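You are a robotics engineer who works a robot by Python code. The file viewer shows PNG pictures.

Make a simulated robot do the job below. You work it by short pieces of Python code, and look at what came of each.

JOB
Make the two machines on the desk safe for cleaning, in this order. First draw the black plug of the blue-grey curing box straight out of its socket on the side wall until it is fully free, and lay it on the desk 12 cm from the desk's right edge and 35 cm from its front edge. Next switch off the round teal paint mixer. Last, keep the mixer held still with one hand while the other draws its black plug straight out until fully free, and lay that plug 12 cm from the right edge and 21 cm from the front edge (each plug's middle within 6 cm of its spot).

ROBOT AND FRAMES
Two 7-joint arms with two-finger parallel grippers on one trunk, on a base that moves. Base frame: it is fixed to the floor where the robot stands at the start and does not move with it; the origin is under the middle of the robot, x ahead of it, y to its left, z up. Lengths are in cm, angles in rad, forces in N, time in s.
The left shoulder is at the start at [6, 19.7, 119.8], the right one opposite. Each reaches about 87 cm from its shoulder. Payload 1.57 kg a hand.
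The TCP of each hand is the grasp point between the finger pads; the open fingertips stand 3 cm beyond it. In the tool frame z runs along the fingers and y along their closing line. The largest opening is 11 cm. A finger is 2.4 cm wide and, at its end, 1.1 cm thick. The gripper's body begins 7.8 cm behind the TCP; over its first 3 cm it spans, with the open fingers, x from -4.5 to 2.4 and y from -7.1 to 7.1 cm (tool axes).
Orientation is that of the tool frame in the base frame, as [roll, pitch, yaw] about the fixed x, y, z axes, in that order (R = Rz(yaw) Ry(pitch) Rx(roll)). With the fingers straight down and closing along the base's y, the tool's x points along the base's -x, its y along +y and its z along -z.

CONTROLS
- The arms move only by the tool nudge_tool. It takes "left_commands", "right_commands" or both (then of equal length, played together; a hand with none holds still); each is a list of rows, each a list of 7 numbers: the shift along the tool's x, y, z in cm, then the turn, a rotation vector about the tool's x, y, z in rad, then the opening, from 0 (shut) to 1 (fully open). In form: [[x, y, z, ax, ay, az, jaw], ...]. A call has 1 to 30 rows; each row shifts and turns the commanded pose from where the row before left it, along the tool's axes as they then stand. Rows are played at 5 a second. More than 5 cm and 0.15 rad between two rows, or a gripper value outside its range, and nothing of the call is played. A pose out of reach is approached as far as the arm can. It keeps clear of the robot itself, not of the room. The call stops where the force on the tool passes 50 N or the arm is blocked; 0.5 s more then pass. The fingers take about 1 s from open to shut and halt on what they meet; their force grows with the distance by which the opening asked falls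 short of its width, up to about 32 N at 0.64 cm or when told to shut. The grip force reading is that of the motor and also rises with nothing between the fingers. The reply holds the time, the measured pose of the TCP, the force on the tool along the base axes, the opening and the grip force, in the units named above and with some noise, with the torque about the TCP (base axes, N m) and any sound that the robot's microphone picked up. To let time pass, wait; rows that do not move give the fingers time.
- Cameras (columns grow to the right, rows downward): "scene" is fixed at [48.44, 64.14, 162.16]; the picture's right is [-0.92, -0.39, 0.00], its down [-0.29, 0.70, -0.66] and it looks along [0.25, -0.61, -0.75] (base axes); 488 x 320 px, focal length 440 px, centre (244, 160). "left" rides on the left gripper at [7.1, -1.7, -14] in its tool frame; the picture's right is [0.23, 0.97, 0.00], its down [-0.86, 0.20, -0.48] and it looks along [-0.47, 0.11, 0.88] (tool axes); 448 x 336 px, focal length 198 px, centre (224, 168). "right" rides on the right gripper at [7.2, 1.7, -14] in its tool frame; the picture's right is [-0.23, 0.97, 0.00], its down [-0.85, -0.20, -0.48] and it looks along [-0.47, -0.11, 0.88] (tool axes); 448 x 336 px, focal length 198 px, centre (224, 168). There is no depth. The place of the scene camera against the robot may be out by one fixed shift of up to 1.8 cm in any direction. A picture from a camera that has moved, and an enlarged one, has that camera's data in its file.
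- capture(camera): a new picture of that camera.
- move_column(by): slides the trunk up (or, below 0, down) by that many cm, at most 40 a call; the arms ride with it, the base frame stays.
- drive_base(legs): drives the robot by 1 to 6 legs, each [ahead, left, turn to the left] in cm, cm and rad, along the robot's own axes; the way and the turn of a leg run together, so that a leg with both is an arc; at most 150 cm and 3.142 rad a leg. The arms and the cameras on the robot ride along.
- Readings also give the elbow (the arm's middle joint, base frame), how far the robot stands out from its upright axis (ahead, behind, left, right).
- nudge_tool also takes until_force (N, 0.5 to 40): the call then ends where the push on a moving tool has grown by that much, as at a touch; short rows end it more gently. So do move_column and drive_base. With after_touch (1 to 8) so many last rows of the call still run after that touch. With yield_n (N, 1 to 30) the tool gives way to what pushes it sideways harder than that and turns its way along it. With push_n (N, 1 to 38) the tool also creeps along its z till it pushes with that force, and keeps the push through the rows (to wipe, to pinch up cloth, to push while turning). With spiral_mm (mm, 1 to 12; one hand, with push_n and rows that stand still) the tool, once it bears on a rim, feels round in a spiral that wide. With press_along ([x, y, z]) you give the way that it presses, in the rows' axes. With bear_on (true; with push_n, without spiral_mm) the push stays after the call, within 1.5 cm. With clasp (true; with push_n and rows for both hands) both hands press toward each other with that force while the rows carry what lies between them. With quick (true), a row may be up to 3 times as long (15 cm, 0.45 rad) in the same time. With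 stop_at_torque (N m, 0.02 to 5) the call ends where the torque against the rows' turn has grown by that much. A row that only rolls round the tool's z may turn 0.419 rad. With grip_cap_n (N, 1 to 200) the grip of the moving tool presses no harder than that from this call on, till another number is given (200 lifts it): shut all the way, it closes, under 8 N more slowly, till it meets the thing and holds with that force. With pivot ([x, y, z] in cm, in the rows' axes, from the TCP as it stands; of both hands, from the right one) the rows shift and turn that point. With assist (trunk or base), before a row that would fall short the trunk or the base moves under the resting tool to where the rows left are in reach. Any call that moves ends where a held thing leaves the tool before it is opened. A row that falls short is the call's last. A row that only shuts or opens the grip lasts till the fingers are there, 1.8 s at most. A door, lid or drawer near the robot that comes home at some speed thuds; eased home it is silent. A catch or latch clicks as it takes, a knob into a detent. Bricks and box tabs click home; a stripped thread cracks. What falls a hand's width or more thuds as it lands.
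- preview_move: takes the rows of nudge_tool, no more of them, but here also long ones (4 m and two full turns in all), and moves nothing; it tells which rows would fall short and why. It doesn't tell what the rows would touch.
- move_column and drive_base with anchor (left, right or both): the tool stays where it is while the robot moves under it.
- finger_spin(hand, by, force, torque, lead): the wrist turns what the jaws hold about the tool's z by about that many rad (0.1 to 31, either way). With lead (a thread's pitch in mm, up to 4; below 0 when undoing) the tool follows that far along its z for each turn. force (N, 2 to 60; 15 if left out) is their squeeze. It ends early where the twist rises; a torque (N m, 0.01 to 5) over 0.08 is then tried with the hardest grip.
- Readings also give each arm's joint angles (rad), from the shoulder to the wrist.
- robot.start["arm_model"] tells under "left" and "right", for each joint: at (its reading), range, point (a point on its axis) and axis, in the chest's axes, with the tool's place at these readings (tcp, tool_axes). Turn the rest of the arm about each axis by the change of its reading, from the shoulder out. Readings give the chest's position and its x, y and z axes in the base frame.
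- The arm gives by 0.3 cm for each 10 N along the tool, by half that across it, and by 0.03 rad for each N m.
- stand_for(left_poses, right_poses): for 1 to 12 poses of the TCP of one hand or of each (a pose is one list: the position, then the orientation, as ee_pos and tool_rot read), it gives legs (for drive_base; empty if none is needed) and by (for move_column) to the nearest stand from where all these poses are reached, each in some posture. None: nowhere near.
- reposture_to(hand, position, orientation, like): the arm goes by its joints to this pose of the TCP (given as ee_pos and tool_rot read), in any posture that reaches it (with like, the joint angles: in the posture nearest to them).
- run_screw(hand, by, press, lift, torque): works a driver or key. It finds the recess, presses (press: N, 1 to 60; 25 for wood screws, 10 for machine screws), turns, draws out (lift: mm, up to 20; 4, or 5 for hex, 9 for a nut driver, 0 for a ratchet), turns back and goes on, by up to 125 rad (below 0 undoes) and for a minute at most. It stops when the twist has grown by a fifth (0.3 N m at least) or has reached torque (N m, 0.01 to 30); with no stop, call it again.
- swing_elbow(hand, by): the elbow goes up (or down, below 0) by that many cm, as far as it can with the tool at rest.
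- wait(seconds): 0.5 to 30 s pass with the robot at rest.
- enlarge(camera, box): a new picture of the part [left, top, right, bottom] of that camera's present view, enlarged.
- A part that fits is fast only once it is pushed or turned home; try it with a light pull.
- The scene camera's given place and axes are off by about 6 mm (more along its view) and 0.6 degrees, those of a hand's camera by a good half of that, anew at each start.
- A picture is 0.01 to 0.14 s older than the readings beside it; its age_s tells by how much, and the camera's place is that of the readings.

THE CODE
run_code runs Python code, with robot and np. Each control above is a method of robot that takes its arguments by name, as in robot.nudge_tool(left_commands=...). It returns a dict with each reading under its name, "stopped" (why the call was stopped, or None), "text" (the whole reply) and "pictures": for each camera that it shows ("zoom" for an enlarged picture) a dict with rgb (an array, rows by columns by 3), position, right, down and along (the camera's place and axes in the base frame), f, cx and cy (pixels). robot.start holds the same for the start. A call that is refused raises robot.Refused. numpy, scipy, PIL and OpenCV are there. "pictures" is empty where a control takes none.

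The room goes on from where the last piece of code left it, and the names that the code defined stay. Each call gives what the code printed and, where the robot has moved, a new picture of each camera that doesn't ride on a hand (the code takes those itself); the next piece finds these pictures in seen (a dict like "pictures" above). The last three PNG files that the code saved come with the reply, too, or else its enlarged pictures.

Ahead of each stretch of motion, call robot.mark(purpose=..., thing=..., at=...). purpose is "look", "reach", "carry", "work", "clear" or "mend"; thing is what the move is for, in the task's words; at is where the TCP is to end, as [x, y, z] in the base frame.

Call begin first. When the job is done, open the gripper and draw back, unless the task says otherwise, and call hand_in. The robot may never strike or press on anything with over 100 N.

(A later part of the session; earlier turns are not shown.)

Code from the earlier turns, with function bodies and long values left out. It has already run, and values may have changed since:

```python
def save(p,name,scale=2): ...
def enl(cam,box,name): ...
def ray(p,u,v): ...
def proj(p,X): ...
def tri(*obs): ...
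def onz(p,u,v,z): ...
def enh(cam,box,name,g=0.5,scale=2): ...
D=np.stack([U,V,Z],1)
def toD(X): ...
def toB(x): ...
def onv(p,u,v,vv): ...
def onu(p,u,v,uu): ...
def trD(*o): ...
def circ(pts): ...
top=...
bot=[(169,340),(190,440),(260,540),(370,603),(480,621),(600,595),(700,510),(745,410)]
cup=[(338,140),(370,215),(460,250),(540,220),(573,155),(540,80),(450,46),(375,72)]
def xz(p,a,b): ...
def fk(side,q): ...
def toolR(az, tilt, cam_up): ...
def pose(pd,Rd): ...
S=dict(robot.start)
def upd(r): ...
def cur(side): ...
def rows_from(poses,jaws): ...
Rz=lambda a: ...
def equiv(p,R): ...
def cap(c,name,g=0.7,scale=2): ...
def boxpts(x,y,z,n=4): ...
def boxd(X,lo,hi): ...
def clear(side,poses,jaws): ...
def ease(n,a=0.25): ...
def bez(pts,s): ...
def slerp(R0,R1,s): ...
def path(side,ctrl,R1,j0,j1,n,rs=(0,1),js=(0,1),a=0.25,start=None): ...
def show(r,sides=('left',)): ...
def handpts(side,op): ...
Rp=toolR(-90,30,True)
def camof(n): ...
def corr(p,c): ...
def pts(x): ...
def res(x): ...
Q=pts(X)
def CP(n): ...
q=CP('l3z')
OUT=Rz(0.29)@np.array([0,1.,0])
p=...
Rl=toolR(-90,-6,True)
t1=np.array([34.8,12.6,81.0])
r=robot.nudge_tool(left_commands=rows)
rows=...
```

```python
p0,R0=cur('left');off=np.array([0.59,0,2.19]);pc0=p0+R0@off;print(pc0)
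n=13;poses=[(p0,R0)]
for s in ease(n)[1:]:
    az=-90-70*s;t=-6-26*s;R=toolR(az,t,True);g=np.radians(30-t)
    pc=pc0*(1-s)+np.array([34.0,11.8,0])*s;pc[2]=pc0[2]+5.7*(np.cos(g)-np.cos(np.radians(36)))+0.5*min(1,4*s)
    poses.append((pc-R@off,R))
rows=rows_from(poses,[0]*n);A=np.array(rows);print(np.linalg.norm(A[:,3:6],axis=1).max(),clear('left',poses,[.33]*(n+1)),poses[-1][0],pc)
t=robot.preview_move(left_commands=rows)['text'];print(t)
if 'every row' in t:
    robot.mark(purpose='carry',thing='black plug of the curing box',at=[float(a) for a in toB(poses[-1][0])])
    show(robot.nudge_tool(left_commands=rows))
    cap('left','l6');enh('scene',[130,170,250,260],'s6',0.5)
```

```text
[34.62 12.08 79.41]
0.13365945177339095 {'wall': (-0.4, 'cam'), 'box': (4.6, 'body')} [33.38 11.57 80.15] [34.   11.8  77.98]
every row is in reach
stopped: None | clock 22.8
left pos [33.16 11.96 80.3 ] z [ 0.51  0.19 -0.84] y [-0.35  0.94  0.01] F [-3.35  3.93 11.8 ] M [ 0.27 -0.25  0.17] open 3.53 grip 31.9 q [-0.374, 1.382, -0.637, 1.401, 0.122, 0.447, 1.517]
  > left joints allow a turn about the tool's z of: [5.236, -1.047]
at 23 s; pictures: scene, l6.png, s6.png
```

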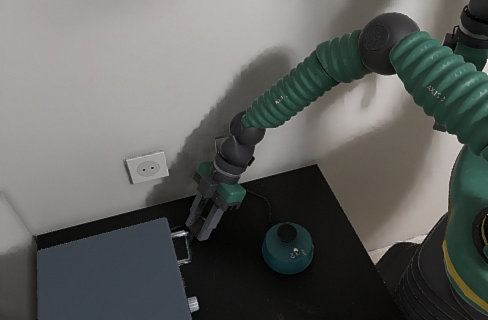

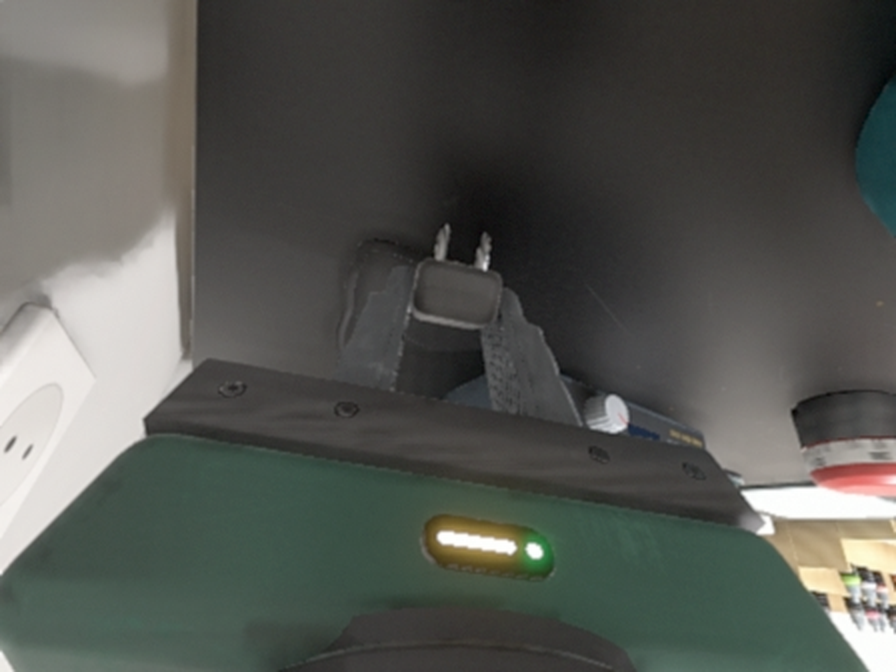

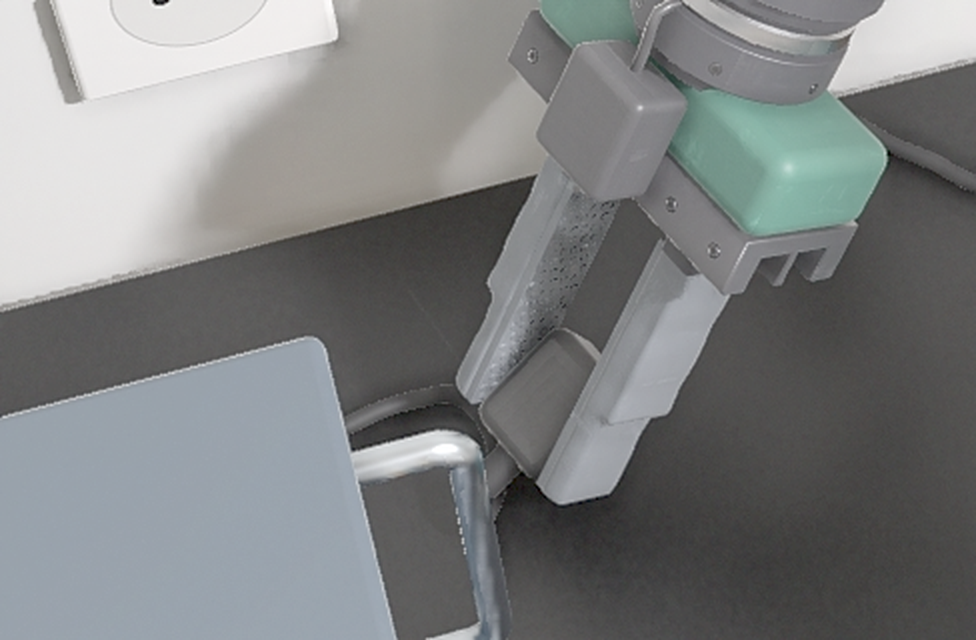

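```python
WALL=-1.7
p0,R0=cur('left')
robot.mark(purpose='carry',thing='black plug of the curing box',at=[float(a) for a in toB(p0+[-0.1,1.3,-1.0])])
rows,poses=path('left',[p0+[-0.1,1.2,0.0]],R0,0,0,3)
show(robot.nudge_tool(left_commands=rows))
if S['left_ft_force'][2]<5:
    p0,R0=cur('left')
    rows,poses=path('left',[p0+[0,0.2,-1.6]],R0,0,0,6,a=0.1)
    show(robot.nudge_tool(left_commands=rows,until_force=3.5))
enh('left',[150,70,310,190],'l7z',0.5);enh('scene',[160,195,240,255],'s7',0.5)
```

```text
left max step 0.54 0.0 {'wall': (4.2, 'body'), 'box': (7.1, 'body')}
stopped: None | clock 23.8
left pos [33.01 12.85 80.36] z [ 0.51  0.18 -0.84] y [-0.34  0.94 -0.  ] F [-3.83  0.91 10.1 ] M [ 0.12 -0.13  0.08] open 3.53 grip 32.6 q [-0.37, 1.365, -0.628, 1.457, 0.124, 0.396, 1.501]
  > left joints allow a turn about the tool's z of: [5.411, -0.873]
at 24 s; pictures: scene, l7z.png, s7.png
```

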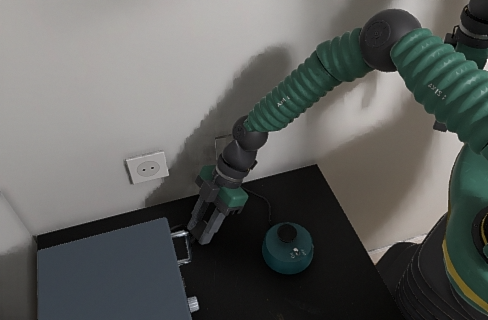

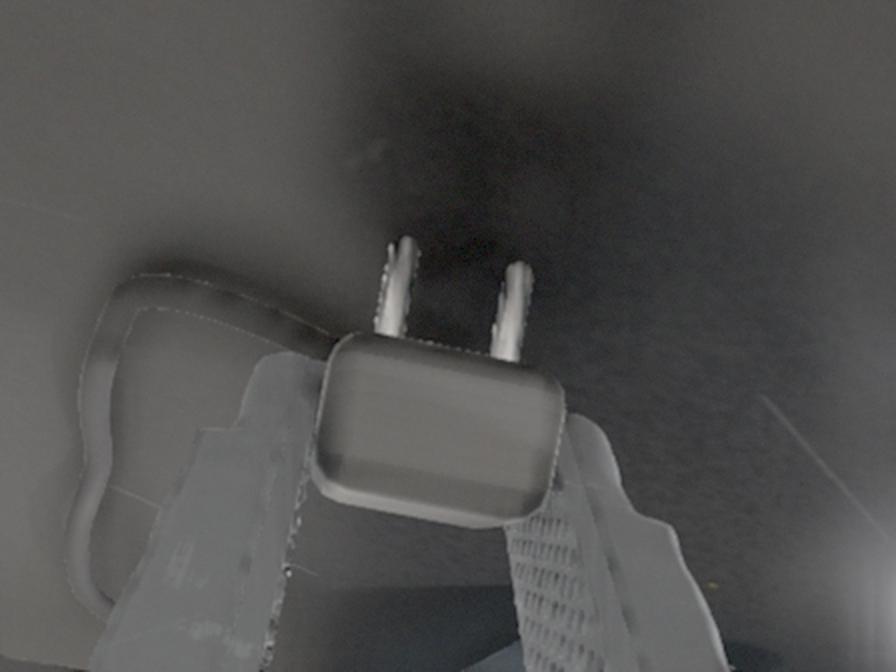

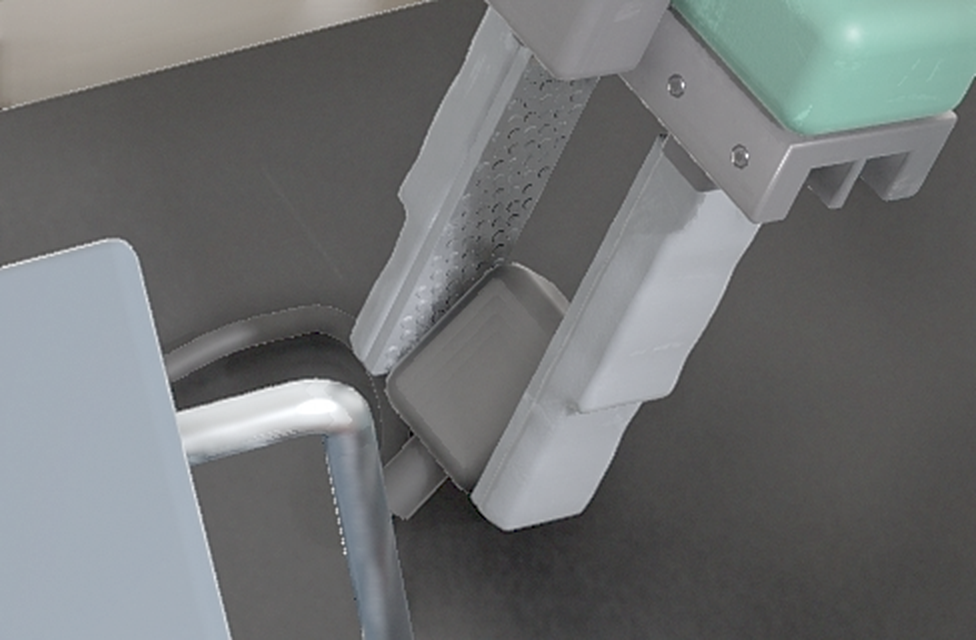

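```python
p0,R0=cur('left')
robot.mark(purpose='clear',thing='black plug of the curing box',at=[float(a) for a in toB(p0+[0,0,0.2])])
poses=[(p0+[0,0,z],R0) for z in[0,0.1,0.2,0.2,0.2,0.2]]
show(robot.nudge_tool(left_commands=rows_from(poses,[0.3,0.35,0.40,0.47,0.55])))
enh('left',[150,70,310,190],'l8z',0.5);enh('scene',[160,195,240,255],'s8',0.5)
```

```text
stopped: None | clock 27.6
left pos [33.29 12.9  79.86] z [ 0.5   0.19 -0.85] y [-0.35  0.94  0.  ] F [-0.31  0.4   0.5 ] M [0.01 0.01 0.02] open 6.04 grip 0.0 q [-0.36, 1.363, -0.621, 1.452, 0.126, 0.4, 1.491]
  > left_mean force: [0.03, 0.05, -0.07]
  > right_mean force: [0.03, 0.0, 0.26]
  > left joints allow a turn about the tool's z of: [5.411, -1.047]
at 28 s; pictures: scene, l8z.png, s8.png
```

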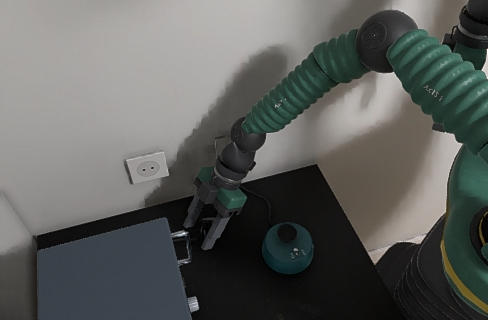

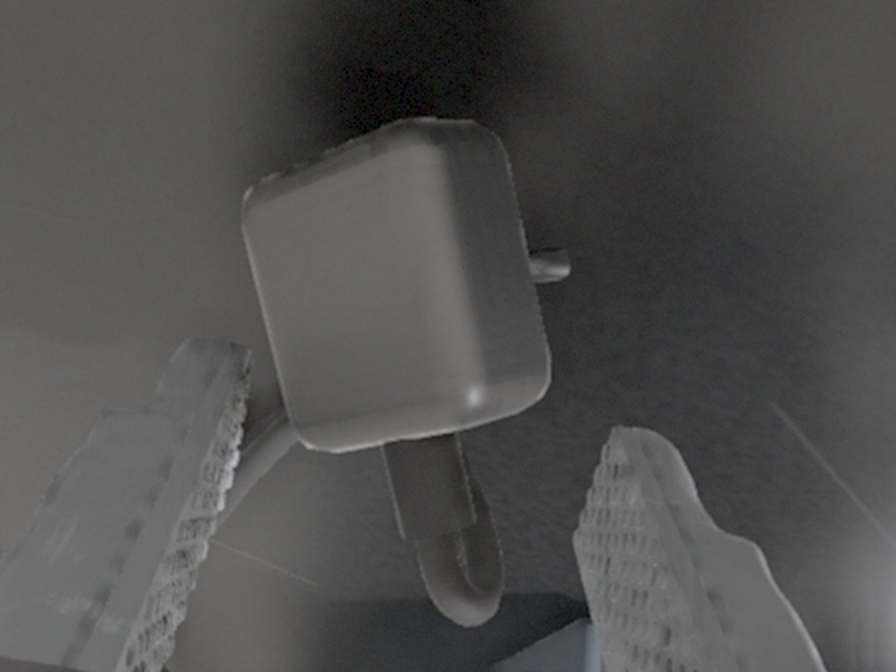

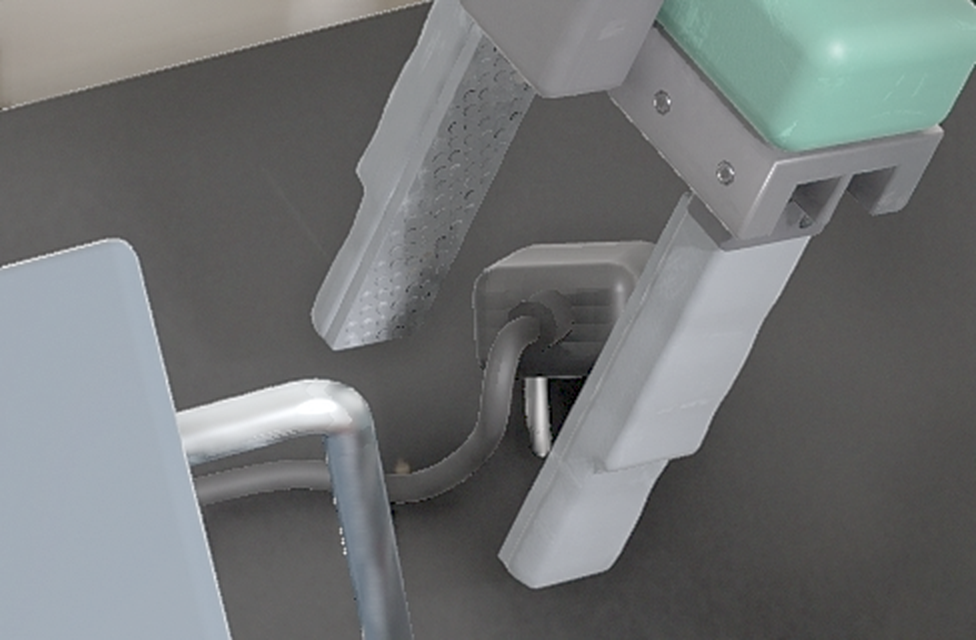

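```python
print('pin tip',trD((CP('l8z'),562/2,265/2),(CP('s8'),541/2,448/2)))
print('relief end',trD((CP('l8z'),438/2,532/2),(CP('s8'),535/2,325/2)))
print('middle',trD((CP('l8z'),397/2,285/2),(CP('s8'),570/2,310/2)))
Rv=toolR(-90,0,True)
tg=np.array([15.4,25.4,87.5])
rows,poses=path('left',[[33.2,12.9,87],[29,17,91],[15.4,25.4,91.5],tg],Rv,0.55,0.5,18,rs=(0.15,0.95),js=(0.3,0.8))
print(np.array([p for p,R in poses]))
print(robot.preview_move(left_commands=rows)['text'])
```

```text
pin tip (array([32.37, 13.47, 75.12]), array([0.73, 0.73]))
relief end (array([32.77, 12.87, 79.89]), array([0.11, 0.11]))
middle (array([31.67, 11.06, 77.14]), array([0.01, 0.01]))
left max step 2.54 0.123 {'wall': (4.9, 'body'), 'box': (4.7, 'fing')}
[[33.29 12.9  79.86]
 [33.29 12.9  80.09]
 [33.25 12.93 80.78]
 [33.12 13.04 81.87]
 [32.78 13.33 83.29]
 [32.06 13.91 84.88]
 [31.   14.74 86.3 ]
 [29.62 15.78 87.5 ]
 [27.96 17.   88.47]
 [26.07 18.34 89.21]
 [24.03 19.76 89.7 ]
 [21.93 21.18 89.95]
 [19.89 22.52 89.94]
 [18.06 23.72 89.67]
 [16.61 24.64 89.15]
 [15.81 25.14 88.54]
 [15.49 25.35 88.  ]
 [15.41 25.4  87.63]
 [15.4  25.4  87.5 ]]
every row is in reach
at 28 s; pictures: scene
```

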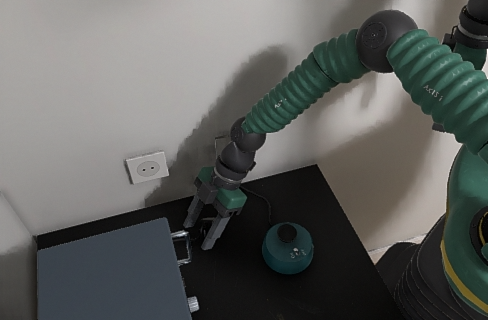

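```python
robot.mark(purpose='reach',thing='switch of the paint mixer',at=[float(a) for a in toB(tg)])
show(robot.nudge_tool(left_commands=rows))
enh('left',[130,50,330,200],'l9z',0.6);enh('scene',[150,170,330,290],'s9',0.5)
```

```text
stopped: None | clock 31.7
left pos [15.54 25.45 87.53] z [-0. -0. -1.] y [-1.  0.  0.] F [-0.29  1.04  0.  ] M [-0.04  0.02  0.02] open 5.43 grip 0.1 q [-0.016, 0.689, -0.255, 2.314, 0.822, 0.225, 1.625]
  > left joints allow a turn about the tool's z of: [6.283, -1.745]
at 32 s; pictures: scene, l9z.png, s9.png
```

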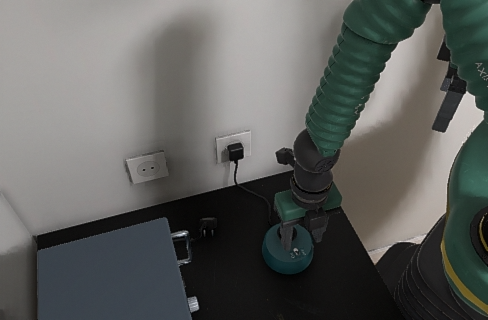

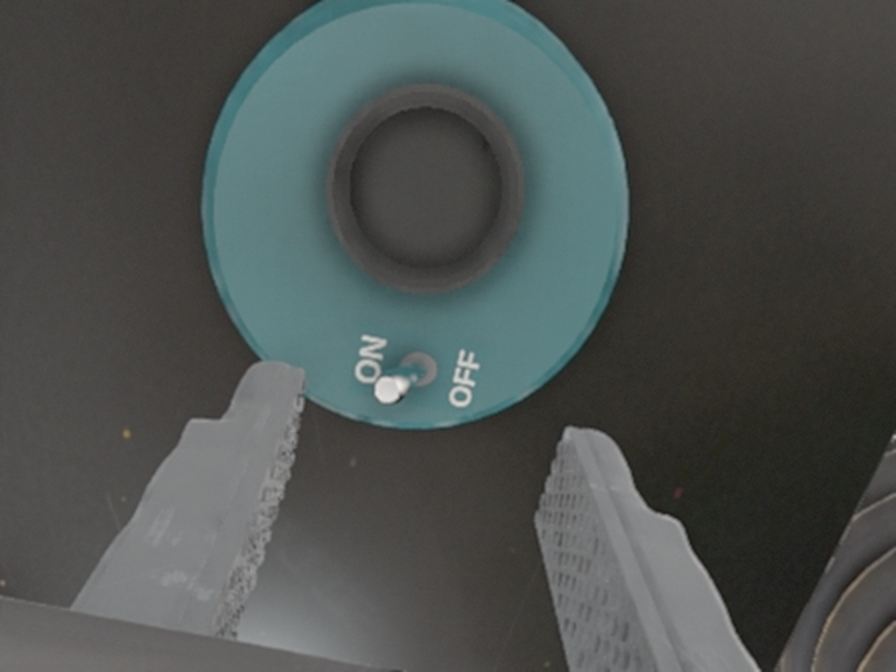

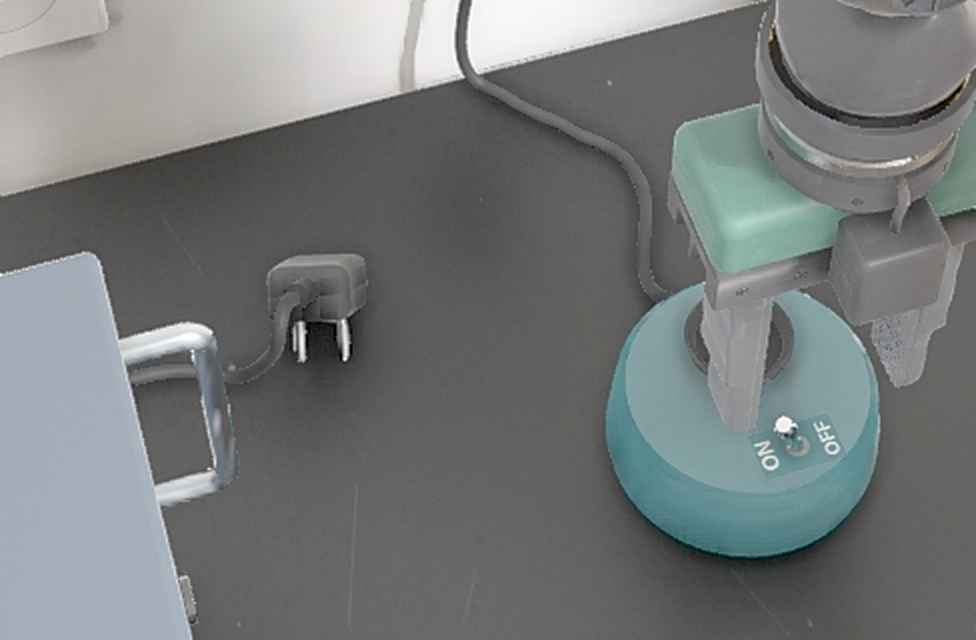

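```python
q=CP('l9z')
print('tb',trD((q,419/2,369/2),(CP('s9'),796/2,447/2),(CP('r_box'),145,10.5),(CP('l1_tog'),206.5,141)))
print('tt',trD((q,387/2,390/2),(CP('s9'),785/2,425/2),(CP('r_box'),166.5,25),(CP('l1_tog'),224.5,176.5)))
print(toD(onz(q,419/2,369/2,79.3)),toD(onz(q,387/2,390/2,81.3)))
topl=[(213,200),(250,80),(330,17),(420,2),(520,30),(590,100),(620,210),(595,315),(520,395),(420,424),(320,398),(235,310)]
botl=[(201,200),(230,90),(310,8),(520,8),(600,95),(629,210),(603,318),(525,400),(420,430)]
cupl=[(326,185),(355,112),(428,84),(498,115),(526,190),(497,263),(425,293),(352,260)]
for z in[79.3]:print('top',circ([toD(onz(q,a/2,b/2,z)) for a,b in topl]),circ([toD(onz(CP('s_mix2'),a/2,b/2,z)) for a,b in top]))
for z in[75,76,77]:print('bot',z,circ([toD(onz(q,a/2,b/2,z)) for a,b in botl]),circ([toD(onz(CP('s_mix2'),a/2,b/2,z)) for a,b in bot]))
for z in[81,81.5]:print('cup',z,circ([toD(onz(q,a/2,b/2,z)) for a,b in cupl]),circ([toD(onz(CP('s_mix2'),a/2,b/2,z)) for a,b in cup]))
```

```text
tb (array([15.75, 25.22, 79.38]), array([0.15, 0.09, 0.12, 0.06]))
tt (array([16.46, 25.26, 81.38]), array([0.15, 0.03, 0.09, 0.08]))
[15.72 25.4  79.3 ] [16.5  25.43 81.3 ]
top (array([16.53, 22.14,  4.89]), np.float64(0.07910673495853793)) (array([16.57, 21.93,  4.86]), np.float64(0.09874850515957423))
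bot 75 (array([16.41, 22.81,  6.14]), np.float64(0.04540069348742026)) (array([16.49, 21.8 ,  5.53]), np.float64(0.057862553929595606))
bot 76 (array([16.44, 22.64,  5.9 ]), np.float64(0.043687853260186316)) (array([16.76, 22.3 ,  5.47]), np.float64(0.05719247832996377))
bot 77 (array([16.48, 22.47,  5.67]), np.float64(0.04197501299322148)) (array([17.03, 22.8 ,  5.41]), np.float64(0.05652240271318387))
cup 81 (array([16.56, 20.96,  2.17]), np.float64(0.029349203966974713)) (array([16.57, 20.76,  2.17]), np.float64(0.04142636955240553))
cup 81.5 (array([16.58, 20.9 ,  2.12]), np.float64(0.028633582241751387)) (array([16.71, 21.04,  2.16]), np.float64(0.04116858987025518))
at 32 s; pictures: none, as the robot has not moved
```

```python
e=np.array([12.9,25.4,83.35])
rows1,poses1=path('left',[[15.4,25.4,83.4],[14.8,25.4,83.35]],Rv,0.5,0.5,6)
rows2,poses2=path('left',[e],Rv,0.5,0.5,7,a=0.1,start=poses1[-1])
robot.mark(purpose='work',thing='switch of the paint mixer',at=[float(a) for a in toB(e)])
show(robot.nudge_tool(left_commands=rows1+rows2,until_force=7))
enh('left',[130,70,330,220],'l10z',0.6);enh('scene',[248,210,338,280],'s10',0.6)
```

```text
left max step 1.39 0.001 {'wall': (17.1, 'cam'), 'box': (14.4, 'body')}
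left max step 0.3 0.0 {'wall': (17.1, 'cam'), 'box': (15.3, 'body')}
stopped: None | clock 35.4
left pos [12.92 25.41 83.39] z [ 0.01 -0.   -1.  ] y [-1.    0.   -0.01] F [2.03 0.37 0.  ] M [-0.02 -0.06 -0.04] open 5.47 grip 0.5 q [0.157, 0.808, 0.002, 2.328, 0.906, -0.007, 1.557]
  > left joints allow a turn about the tool's z of: [6.283, -3.316]
at 36 s; pictures: scene, l10z.png, s10.png
```

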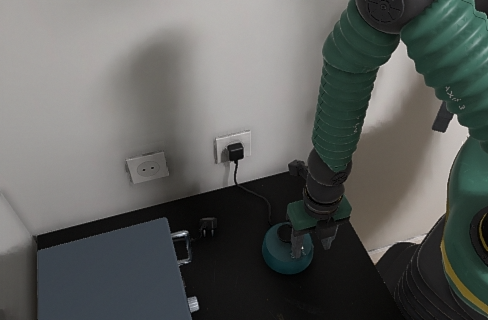

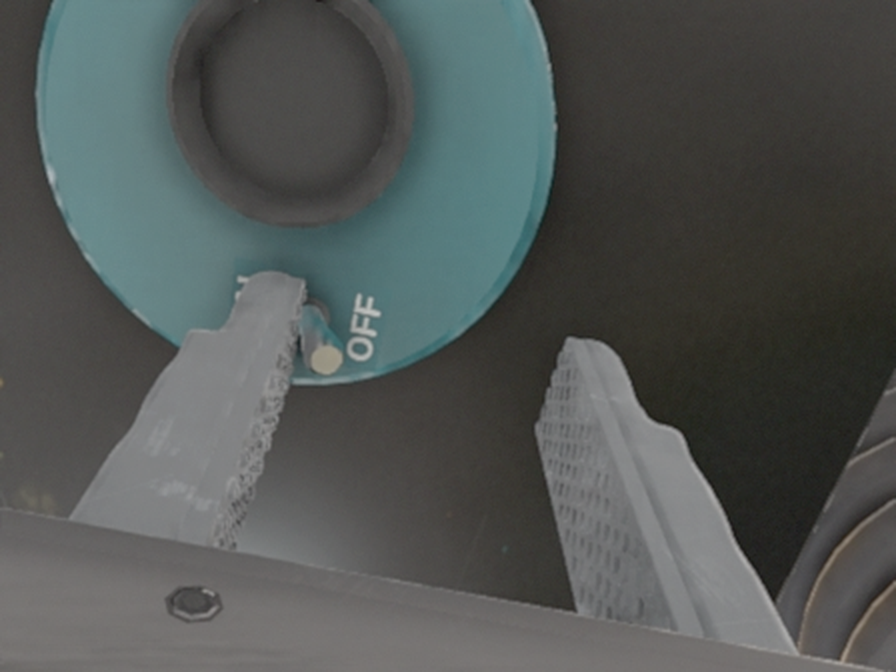

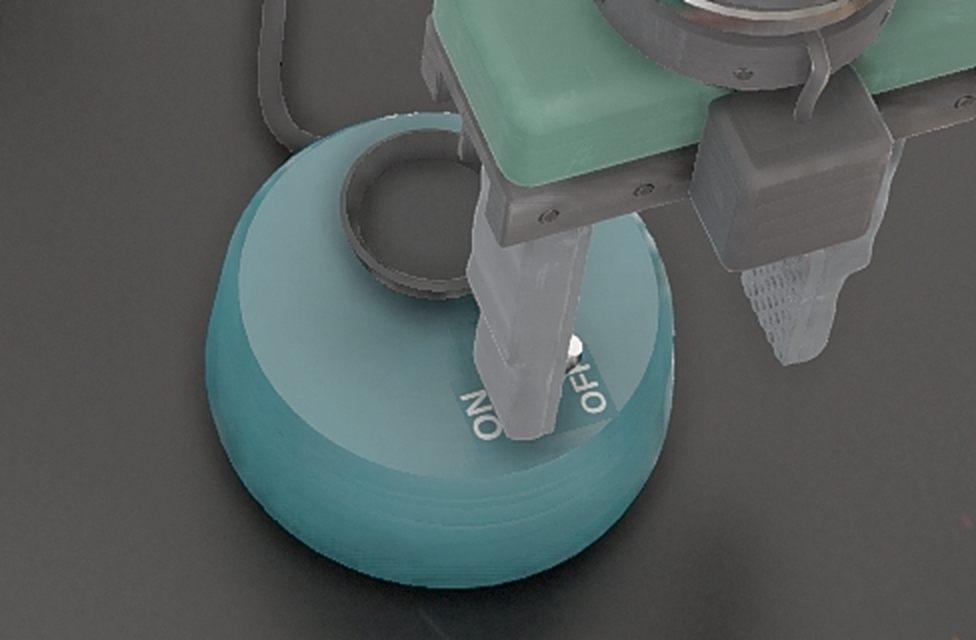

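```python
from scipy.spatial import cKDTree
def hh(lp,lj,rp,rj):
    best=(99,)
    for i,((p,R),j,(p2,R2),j2) in enumerate(zip(lp,lj,rp,rj)):
        for k,v in handpts('left',j*11).items():
            T=cKDTree(v@R.T+p)
            for k2,v2 in handpts('right',j2*11).items():
                d=T.query(v2@R2.T+p2)[0].min()
                if d<best[0]:best=(round(float(d),1),i,k,k2)
    return best
print('tip',trD((CP('l10z'),326/2,359/2),(CP('s10'),567/2,348/2)),'elbows',toD(S['left_elbow']),toD(S['right_elbow']))
MC=np.array([16.5,22.05,0])
g2=np.array([21.75,1.85,88.3]);pre2=g2-5.5*Rp[:,2]
for az,t in [(-15,40),(-25,38),(-30,35),(-25,30),(-35,30)]:
  Rh=toolR(az,t,False);ph=MC+[0,0,78.1]-2.7*Rh[:,2];prh=ph+[-2,1,4.5]
  for laz,lt in [(-190,-25),(-200,-18)]:
    Rl=toolR(laz,lt,True);pl=np.array([22.3,11.3,77.0])-Rl@off
    Rm=slerp(Rp,Rl,.5)
    lp=[cur('left'),(np.array([14,24,89]),Rv),(pre2,Rp),(g2,Rp),(g2+[0,3.5,0],Rp),(np.array([23.5,8,87]),Rm),(pl,Rl)]
    rp=[cur('right'),(np.array([-5,18,103]),slerp(cur('right')[1],Rh,.2)),(prh,Rh)]+[(ph,Rh)]*4
    r=robot.preview_move(left_commands=rows_from(lp,[.5]*6),right_commands=rows_from(rp,[1]*6))
    print(az,t,laz,lt,hh(lp,[.5]*7,rp,[1]*7),hh(lp[-1:],[.5],rp[-1:],[1]),clear('left',lp[-2:],[.5]*2),r['text'][:150])
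```

```text
tip (array([15.1 , 25.32, 81.47]), array([0.09, 0.09])) elbows [ 10.25  28.42 138.66] [-37.41  27.97 151.24]
-15 40 -190 -25 (2.9, 6, 'cam', 'body') (2.9, 0, 'cam', 'body') {'wall': (4.2, 'cam'), 'box': (13.5, 'body')} right hand would fall short: row 2 (row 2: the arm would meet the robot's body; short by 16.2 cm and 0.419 rad; no clear posture reaches the last pose
-15 40 -200 -18 (1.3, 6, 'cam', 'body') (1.3, 0, 'cam', 'body') {'wall': (4.6, 'body'), 'box': (11.4, 'body')} right hand would fall short: row 2 (row 2: the arm would meet the robot's body; short by 16.2 cm and 0.419 rad; no clear posture reaches the last pose
-25 38 -190 -25 (3.5, 6, 'body', 'body') (3.5, 0, 'body', 'body') {'wall': (4.2, 'cam'), 'box': (13.5, 'body')} right hand would fall short: row 2 (row 2: the arm would meet the robot's body; short by 16.3 cm and 0.349 rad; no clear posture reaches the last pose
-25 38 -200 -18 (1.9, 6, 'cam', 'body') (1.9, 0, 'cam', 'body') {'wall': (4.6, 'body'), 'box': (11.4, 'body')} right hand would fall short: row 2 (row 2: the arm would meet the robot's body; short by 16.3 cm and 0.349 rad; no clear posture reaches the last pose
-30 35 -190 -25 (3.1, 6, 'body', 'body') (3.1, 0, 'body', 'body') {'wall': (4.2, 'cam'), 'box': (13.5, 'body')} right hand would fall short: row 2 (row 2: the arm would meet the robot's body; short by 15.4 cm and 0.297 rad; no clear posture reaches the last pose
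-30 35 -200 -18 (2.2, 6, 'cam', 'body') (2.2, 0, 'cam', 'body') {'wall': (4.6, 'body'), 'box': (11.4, 'body')} right hand would fall short: row 2 (row 2: the arm would meet the robot's body; short by 15.4 cm and 0.297 rad; no clear posture reaches the last pose
-25 30 -190 -25 (2.0, 6, 'body', 'body') (2.0, 0, 'body', 'body') {'wall': (4.2, 'cam'), 'box': (13.5, 'body')} right hand would fall short: row 2 (row 2: the arm would meet the robot's body; short by 14.2 cm and 0.262 rad; no clear posture reaches the last pose
-25 30 -200 -18 (1.5, 6, 'cam', 'body') (1.5, 0, 'cam', 'body') {'wall': (4.6, 'body'), 'box': (11.4, 'body')} right hand would fall short: row 2 (row 2: the arm would meet the robot's body; short by 14.2 cm and 0.262 rad; no clear posture reaches the last pose
-35 30 -190 -25 (2.4, 6, 'body', 'body') (2.4, 0, 'body', 'body') {'wall': (4.2, 'cam'), 'box': (13.5, 'body')} right hand would fall short: row 2 (row 2: the arm would meet the robot's body; short by 14.3 cm and 0.227 rad; no clear posture reaches the last pose
-35 30 -200 -18 (2.1, 6, 'cam', 'body') (2.1, 0, 'cam', 'body') {'wall': (4.6, 'body'), 'box': (11.4, 'body')} right hand would fall short: row 2 (row 2: the arm would meet the robot's body; short by 14.3 cm and 0.227 rad; no clear posture reaches the last pose
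at 36 s; pictures: scene
```

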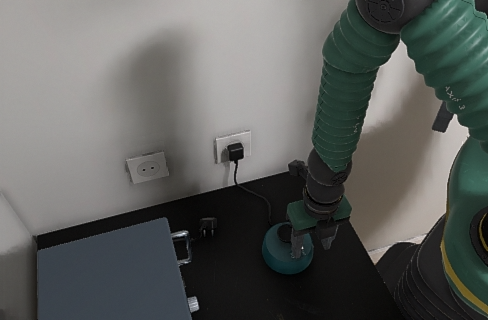

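```python
import io,contextlib
def qpath(*a,**k):
    with contextlib.redirect_stdout(io.StringIO()): return path(*a,**k)
def pad(rows,poses,n,front=0):
    j0=rows[0][6];j=rows[-1][6];m=n-len(rows)-front
    return [[0.]*6+[j0]]*front+rows+[[0.]*6+[j]]*m,[poses[0]]*front+poses+[poses[-1]]*m
Lr,Lp=qpath('left',[[13.6,25.4,91],[16,22,94],[21.75,8,97],pre2],Rp,0.5,0.55,16,rs=(0.2,1))
N=22;Lr,Lp=pad(Lr,Lp,N)
for az,t in [(0,40),(-15,40),(-25,38),(-15,33),(-25,30)]:
  Rh=toolR(az,t,False);ph=MC+[0,0,78.1]-2.7*Rh[:,2]
  for dz in [[0,0,3.5]]:
    prh=ph+dz
    for rs in[(0,1),(0.4,1)]:
        Rr,Rps=qpath('right',[[-3,13,105],[12,17,93],prh],Rh,1,1,N,rs=rs)
        r=robot.preview_move(left_commands=Lr+rows_from([Lp[-1],(g2,Rp)],[.55]),right_commands=Rr+rows_from([Rps[-1],(ph,Rh)],[1]))
        print(az,t,rs,hh(Lp,[.5]*(N+1),Rps,[1]*(N+1)),clear('right',Rps,[1]*(N+1)),r['text'][:250])
```

```text
0 40 (0, 1) (3.3, 17, 'body', 'body') {'wall': (9.2, 'body'), 'box': (19.9, 'fing')} every row is in reach
0 40 (0.4, 1) (3.3, 17, 'body', 'body') {'wall': (8.9, 'body'), 'box': (19.9, 'fing')} every row is in reach
-15 40 (0, 1) (4.9, 17, 'body', 'body') {'wall': (9.4, 'body'), 'box': (18.5, 'fing')} every row is in reach
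-15 40 (0.4, 1) (3.1, 11, 'body', 'body') {'wall': (8.9, 'body'), 'box': (18.5, 'fing')} every row is in reach
-25 38 (0, 1) (5.3, 11, 'body', 'body') {'wall': (9.6, 'body'), 'box': (17.2, 'fing')} every row is in reach
-25 38 (0.4, 1) (2.9, 11, 'body', 'body') {'wall': (8.9, 'body'), 'box': (17.2, 'fing')} every row is in reach
-15 33 (0, 1) (3.8, 17, 'body', 'body') {'wall': (9.3, 'body'), 'box': (18.4, 'fing')} every row is in reach
-15 33 (0.4, 1) (2.9, 11, 'body', 'body') {'wall': (8.9, 'body'), 'box': (18.4, 'fing')} every row is in reach
-25 30 (0, 1) (4.3, 16, 'body', 'body') {'wall': (9.4, 'body'), 'box': (17.2, 'fing')} every row is in reach
-25 30 (0.4, 1) (2.7, 11, 'body', 'body') {'wall': (8.9, 'body'), 'box': (17.2, 'fing')} every row is in reach
at 36 s; pictures: scene
```

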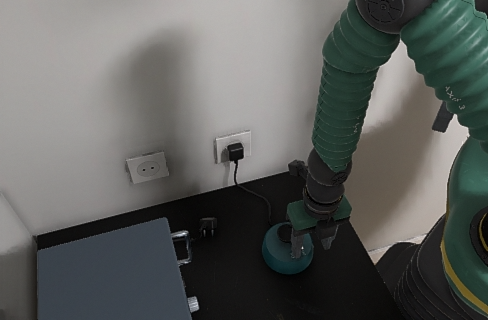

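```python
def mixclear(side,poses,jaws):
    m=99
    for (p,R),j in zip(poses,jaws):
        X_=np.vstack(list(handpts(side,j*11).values()))@R.T+p
        m=min(m,boxd(X_,(14.6,24.9,79),(16.2,25.7,81.6)),boxd(X_,(14.3,18.6,79),(18.8,23.1,81.5)))
    return round(m,1)
Rh=toolR(-25,38,False);ph=MC+[0,0,78.1]-2.7*Rh[:,2];prh=ph+[0,0,3.3]
Rr,Rps=path('right',[[-3,13,105],[12,17,93],prh],Rh,1,1,N)
Rl=toolR(-190,-25,True);pl=np.array([22.5,11.0,77.0])-Rl@off
later=[Lp[-1],(g2,Rp),(g2+[0,3.5,0],Rp),(np.array([24,8,87]),slerp(Rp,Rl,.5)),(pl,Rl)]
t=robot.preview_move(left_commands=Lr+rows_from(later,[.55]*4),right_commands=Rr+rows_from([Rps[-1]]+[(ph,Rh)]*4,[1]*4))['text'];print(t)
mc=mixclear('right',Rps,[1]*(N+1));ml=mixclear('left',Lp[4:],[.5]*(N+1));cl=clear('left',Lp,[.55]*(N+1));print(mc,ml,cl,np.array([p for p,R in Lp[:6]]))
if 'every row' in t and mc>1.5 and ml>1.5 and cl['wall'][0]>2:
    robot.mark(purpose='reach',thing='paint mixer and its black plug',at=[float(a) for a in toB(prh)])
    show(robot.nudge_tool(left_commands=Lr,right_commands=Rr),('left','right'))
    enh('left',[150,70,310,190],'l11z',0.6);enh('right',[120,50,330,208],'r11z',0.6);enh('scene',[230,190,360,290],'s11',0.6)
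```

```text
right max step 2.66 0.044 {'wall': (9.6, 'body'), 'box': (17.3, 'fing')}
every row is in reach
1.5 3.2 {'wall': (3.8, 'fing'), 'box': (12.0, 'body')} [[12.92 25.41 83.39]
 [12.95 25.41 83.7 ]
 [13.05 25.37 84.61]
 [13.27 25.21 86.01]
 [13.68 24.73 87.77]
 [14.3  23.79 89.51]]
at 36 s; pictures: scene
```

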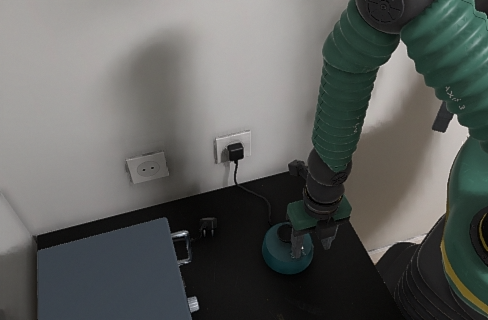

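```python
print([mixclear('right',[a],[1]) for a in Rps[-8:]])
robot.mark(purpose='reach',thing='paint mixer and its black plug',at=[float(a) for a in toB(prh)])
show(robot.nudge_tool(left_commands=Lr,right_commands=Rr),('left','right'))
enh('left',[150,70,310,190],'l11z',0.6);enh('right',[120,50,330,208],'r11z',0.6);enh('scene',[230,190,360,290],'s11',0.6)
```

```text
[np.float64(6.5), np.float64(4.6), np.float64(2.8), np.float64(1.6), np.float64(1.6), np.float64(1.9), np.float64(1.6), np.float64(1.5)]
stopped: None | clock 42.5
left pos [21.62  4.59 93.03] z [-0.   -0.5  -0.87] y [-1.  0.  0.] F [ 0.37 -0.18 -0.1 ] M [ 0.    0.   -0.01] open 6.04 grip 0.2 q [0.339, 0.757, 0.183, 1.92, 1.229, 0.236, 1.215]
right pos [14.9  22.72 83.77] z [ 0.56 -0.26 -0.79] y [0.42 0.91 0.01] F [-0.27 -1.08 -0.6 ] M [-0.01  0.02  0.  ] open 10.98 grip 0.1 q [-0.452, 1.29, 0.747, 1.815, -2.344, 0.878, 2.131]
  > left joints allow a turn about the tool's z of: [6.283, -1.92]
  > right joints allow a turn about the tool's z of: [1.571, 0.0]
at 43 s; pictures: scene, l11z.png, r11z.png, s11.png
```

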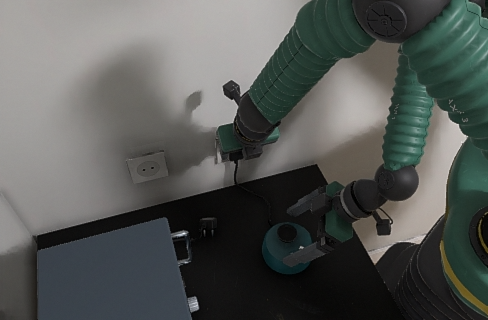

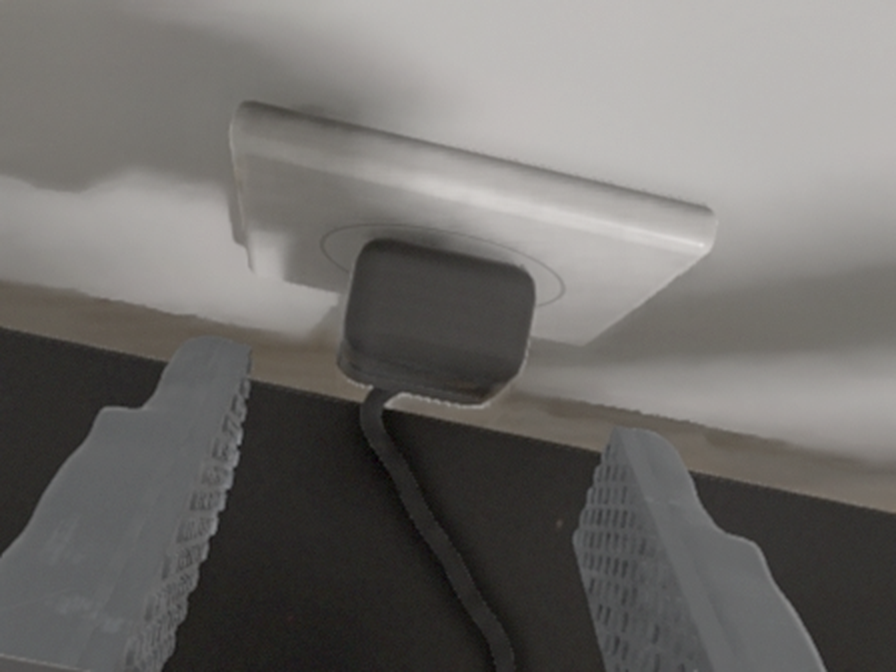

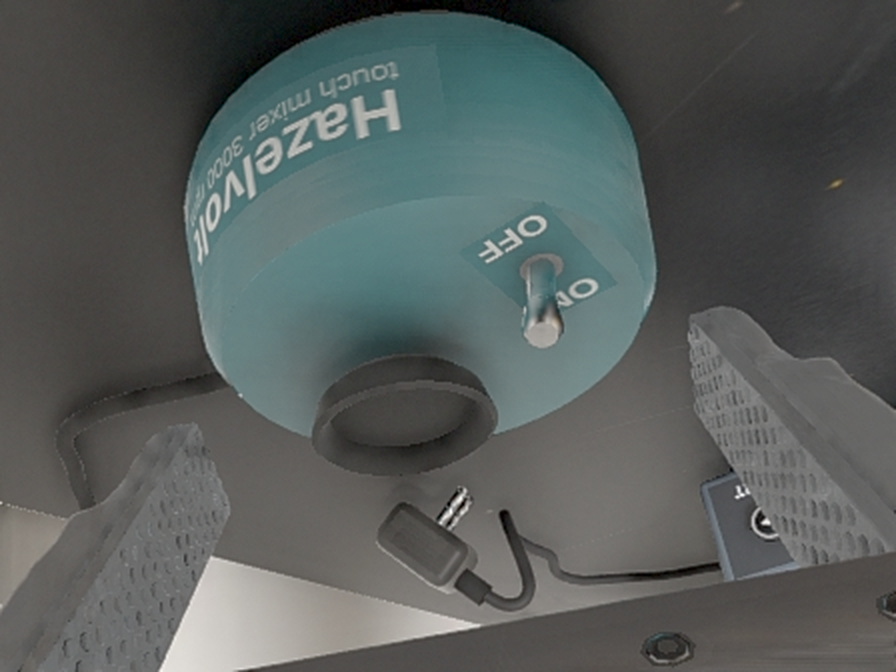

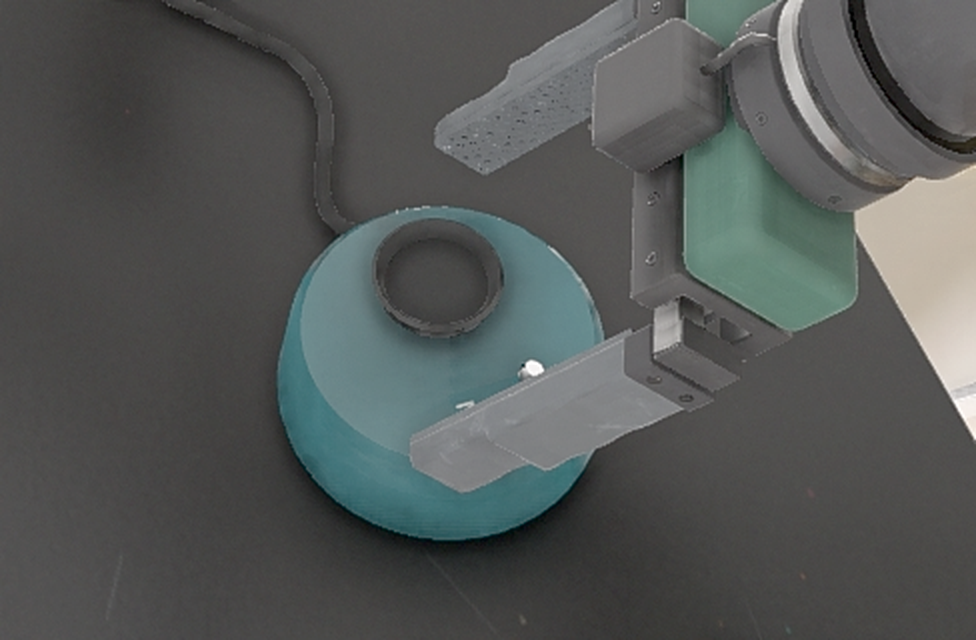

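```python
q=CP('r11z')
print('tip',trD((q,543/2,333/2),(CP('s11'),534/2,368/2)),'base',trD((q,542/2,267/2),(CP('s9'),796/2,447/2)))
topr=[(213,350),(232,302),(290,250),(380,209),(470,195),(560,208),(620,250),(638,300),(615,360),(560,408),(500,433),(310,440),(255,413)]
for z in[79.2,79.4,79.6]:print(z,circ([toD(onz(q,a/2,b/2,z)) for a,b in topr]))
c,_=circ([toD(onz(q,a/2,b/2,79.4)) for a,b in topr])
def axd(a,b):
    o,d=ray(q,a/2,b/2);o=toD(o);d=D.T@d;t=((c[:2]-o[:2])@d[:2])/(d[:2]@d[:2]);X_=o+t*d;return np.array([np.linalg.norm(X_[:2]-c[:2]),X_[2]])
print([axd(*a) for a in[(205,345),(198,310),(192,270),(187,230),(186,190)]])
print([axd(*a) for a in[(650,300),(656,265),(653,230),(645,185),(635,140)]])
p,R=cur('right');cam=toD(q['position'])
def tool_z(a,b,zz):
    o,d=ray(q,a/2,b/2);o=R.T@(toD(o)-p);d=R.T@D.T@d;return o+d*(zz-o[2])/d[2]
print('finger corners',[tool_z(a,b,3) for a,b in[(199,428),(229,497),(689,317),(695,400)]])
print('mixer in tool',R.T@(np.array([c[0],c[1],78.1])-p))
print('plug2',[toD(onz(CP('l11z'),a/2,b/2,88.2)) for a,b in [(349,290),(533,325),(452,250),(428,372)]])
print('plug1 middle',trD((q,425/2,545/2),(CP('s9'),318/2,286/2)))
```

```text
tip (array([15.09, 25.3 , 81.67]), array([0.01, 0.01])) base (array([15.89, 25.32, 79.6 ]), array([0.05, 0.05]))
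79.2 (array([17.18, 21.62,  4.95]), np.float64(0.10892630123773994))
79.4 (array([16.93, 21.78,  4.87]), np.float64(0.10701469563884114))
79.6 (array([16.67, 21.93,  4.78]), np.float64(0.10510309000619689))
[array([ 5.14, 79.3 ]), array([ 5.26, 78.39]), array([ 5.36, 77.3 ]), array([ 5.44, 76.16]), array([ 5.44, 74.93])]
[array([ 5.  , 80.06]), array([ 5.33, 79.34]), array([ 5.49, 78.48]), array([ 5.61, 77.28]), array([ 5.71, 76.  ])]
finger corners [array([ 0.98, -5.33,  3.  ]), array([-0.82, -5.28,  3.  ]), array([1.03, 5.5 , 3.  ]), array([-0.85,  5.46,  3.  ])]
mixer in tool [ 1.73 -0.03  5.84]
plug2 [array([23.42,  0.22, 88.2 ]), array([19.91,  0.11, 88.2 ]), array([21.68, -0.94, 88.2 ]), array([21.68,  1.4 , 88.2 ])]
plug1 middle (array([31.56, 11.07, 77.22]), array([0.03, 0.03]))
at 43 s; pictures: none, as the robot has not moved
```

```python
p,R=cur('right');ph=np.array([16.65,21.95,78.3])-R@[0.9,0,3];ph=ph-R[:,1]*((ph-p)@R[:,1]);print(ph)
g2=np.array([21.67,1.88,88.3])
Lr,Lp=path('left',[g2],Rp,0.55,0.55,8);Rr,Rps=path('right',[ph+[0,0,1.6],ph],R,1,1,12)
Lr,Lp=pad(Lr,Lp,12)
robot.mark(purpose='reach',thing='paint mixer and its black plug',at=[float(a) for a in toB(ph)])
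show(robot.nudge_tool(left_commands=Lr,right_commands=Rr,until_force=5),('left','right'))
enh('left',[150,90,310,210],'l12z',0.6);enh('right',[120,70,330,228],'r12z',0.6);enh('scene',[230,190,360,290],'s12',0.6)
```

```text
[15.61 22.41 81.22]
left max step 0.91 0.001 {'wall': (1.0, 'fing'), 'box': (12.4, 'body')}
right max step 0.33 0.0 {'wall': (16.5, 'fing'), 'box': (16.8, 'fing')}
stopped: None | clock 46.1
left pos [21.81  1.78 88.24] z [-0.   -0.5  -0.87] y [-1.  0.  0.] F [-0.74  0.37  0.6 ] M [ 0.02 -0.01  0.04] open 6.04 grip 0.1 q [0.342, 0.93, 0.246, 1.787, 1.272, 0.157, 1.147]
right pos [15.62 22.48 81.18] z [ 0.56 -0.26 -0.79] y [0.42 0.91 0.01] F [-1.11 -0.37 -0.4 ] M [ 0.03  0.   -0.01] open 10.98 grip 0.0 q [-0.449, 1.377, 0.749, 1.742, -2.389, 0.88, 2.108]
  > left joints allow a turn about the tool's z of: [6.283, -1.92]
  > right joints allow a turn about the tool's z of: [1.571, 0.0]
at 46 s; pictures: scene, l12z.png, r12z.png, s12.png
```

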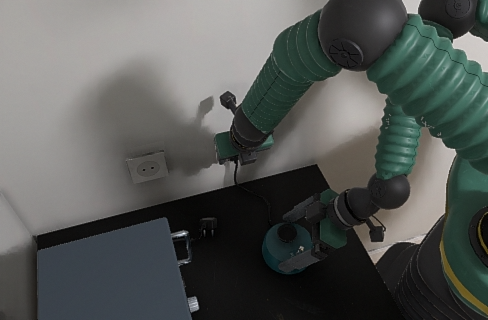

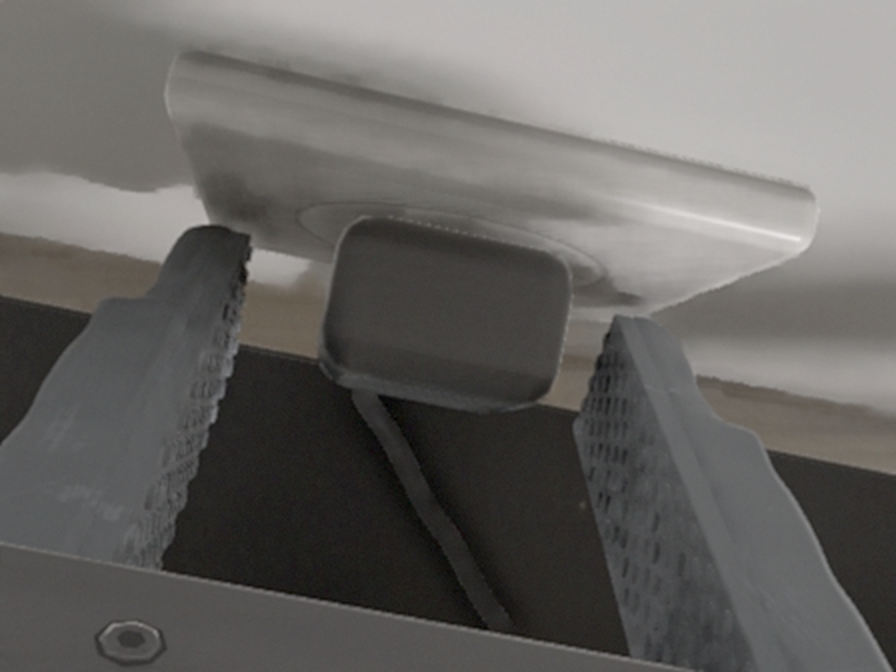

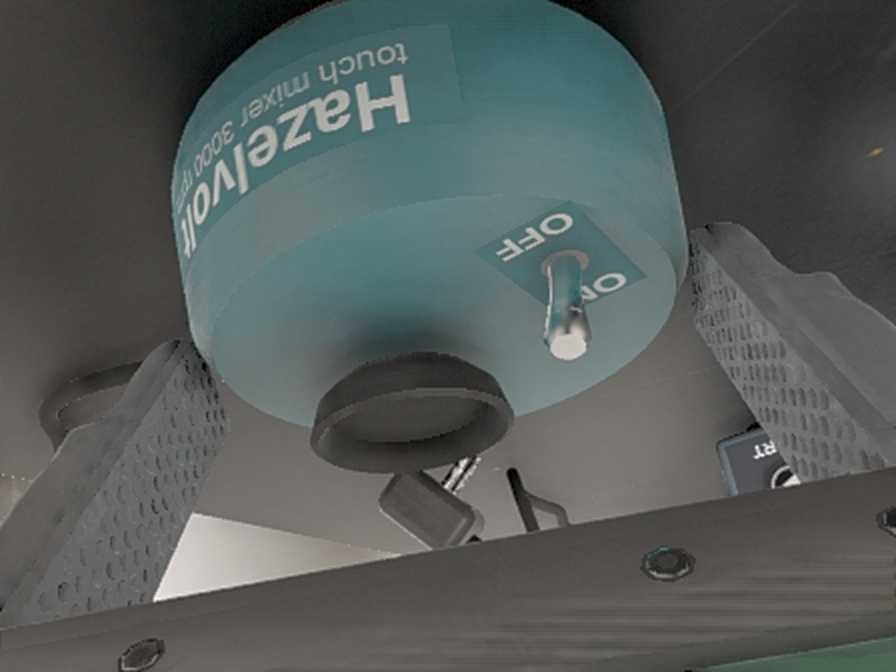

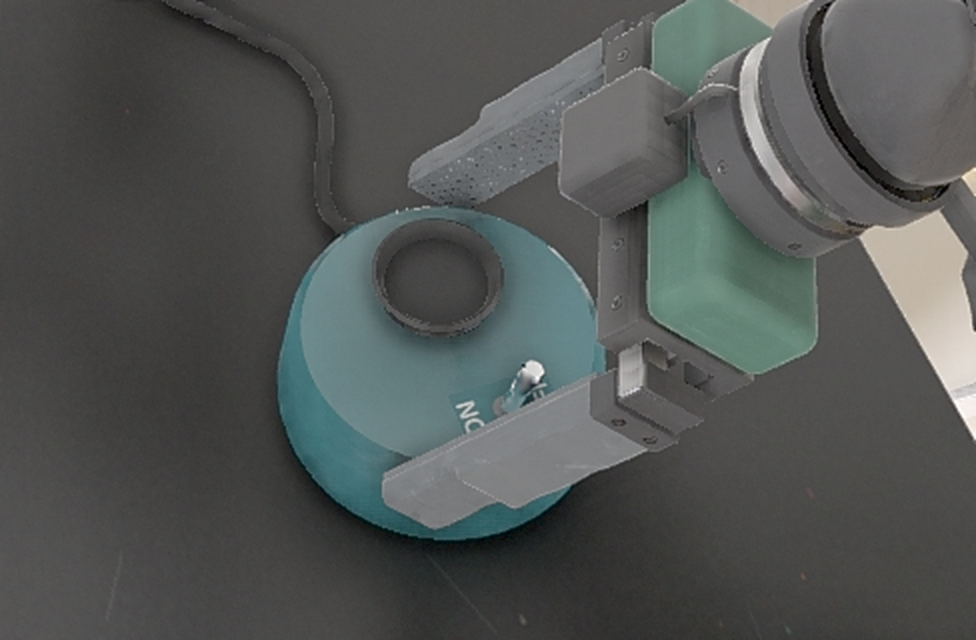

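```python
p,R=cur('right')
robot.mark(purpose='work',thing='paint mixer (hold still)',at=[float(a) for a in toB(p+[0,0,-0.4])])
rows=rows_from([(p,R),(p+[0,0,-0.2],R),(p+[0,0,-0.4],R),(p+[0,0,-0.4],R)],[1,1,0.0])
show(robot.nudge_tool(right_commands=rows,grip_cap_n=16),('right',))
enh('right',[120,70,330,228],'r13z',0.6);enh('scene',[230,190,360,290],'s13',0.6)
```

```text
stopped: None | clock 47.4
right pos [15.55 22.37 80.74] z [ 0.56 -0.26 -0.79] y [ 0.42  0.91 -0.  ] F [-0.9   0.64  0.4 ] M [-0.11  0.09  0.02] open 10.71 grip 15.8 q [-0.457, 1.388, 0.744, 1.728, -2.386, 0.881, 2.103]
  > right joints allow a turn about the tool's z of: [1.571, 0.0]
at 47 s; pictures: scene, r13z.png, s13.png
```

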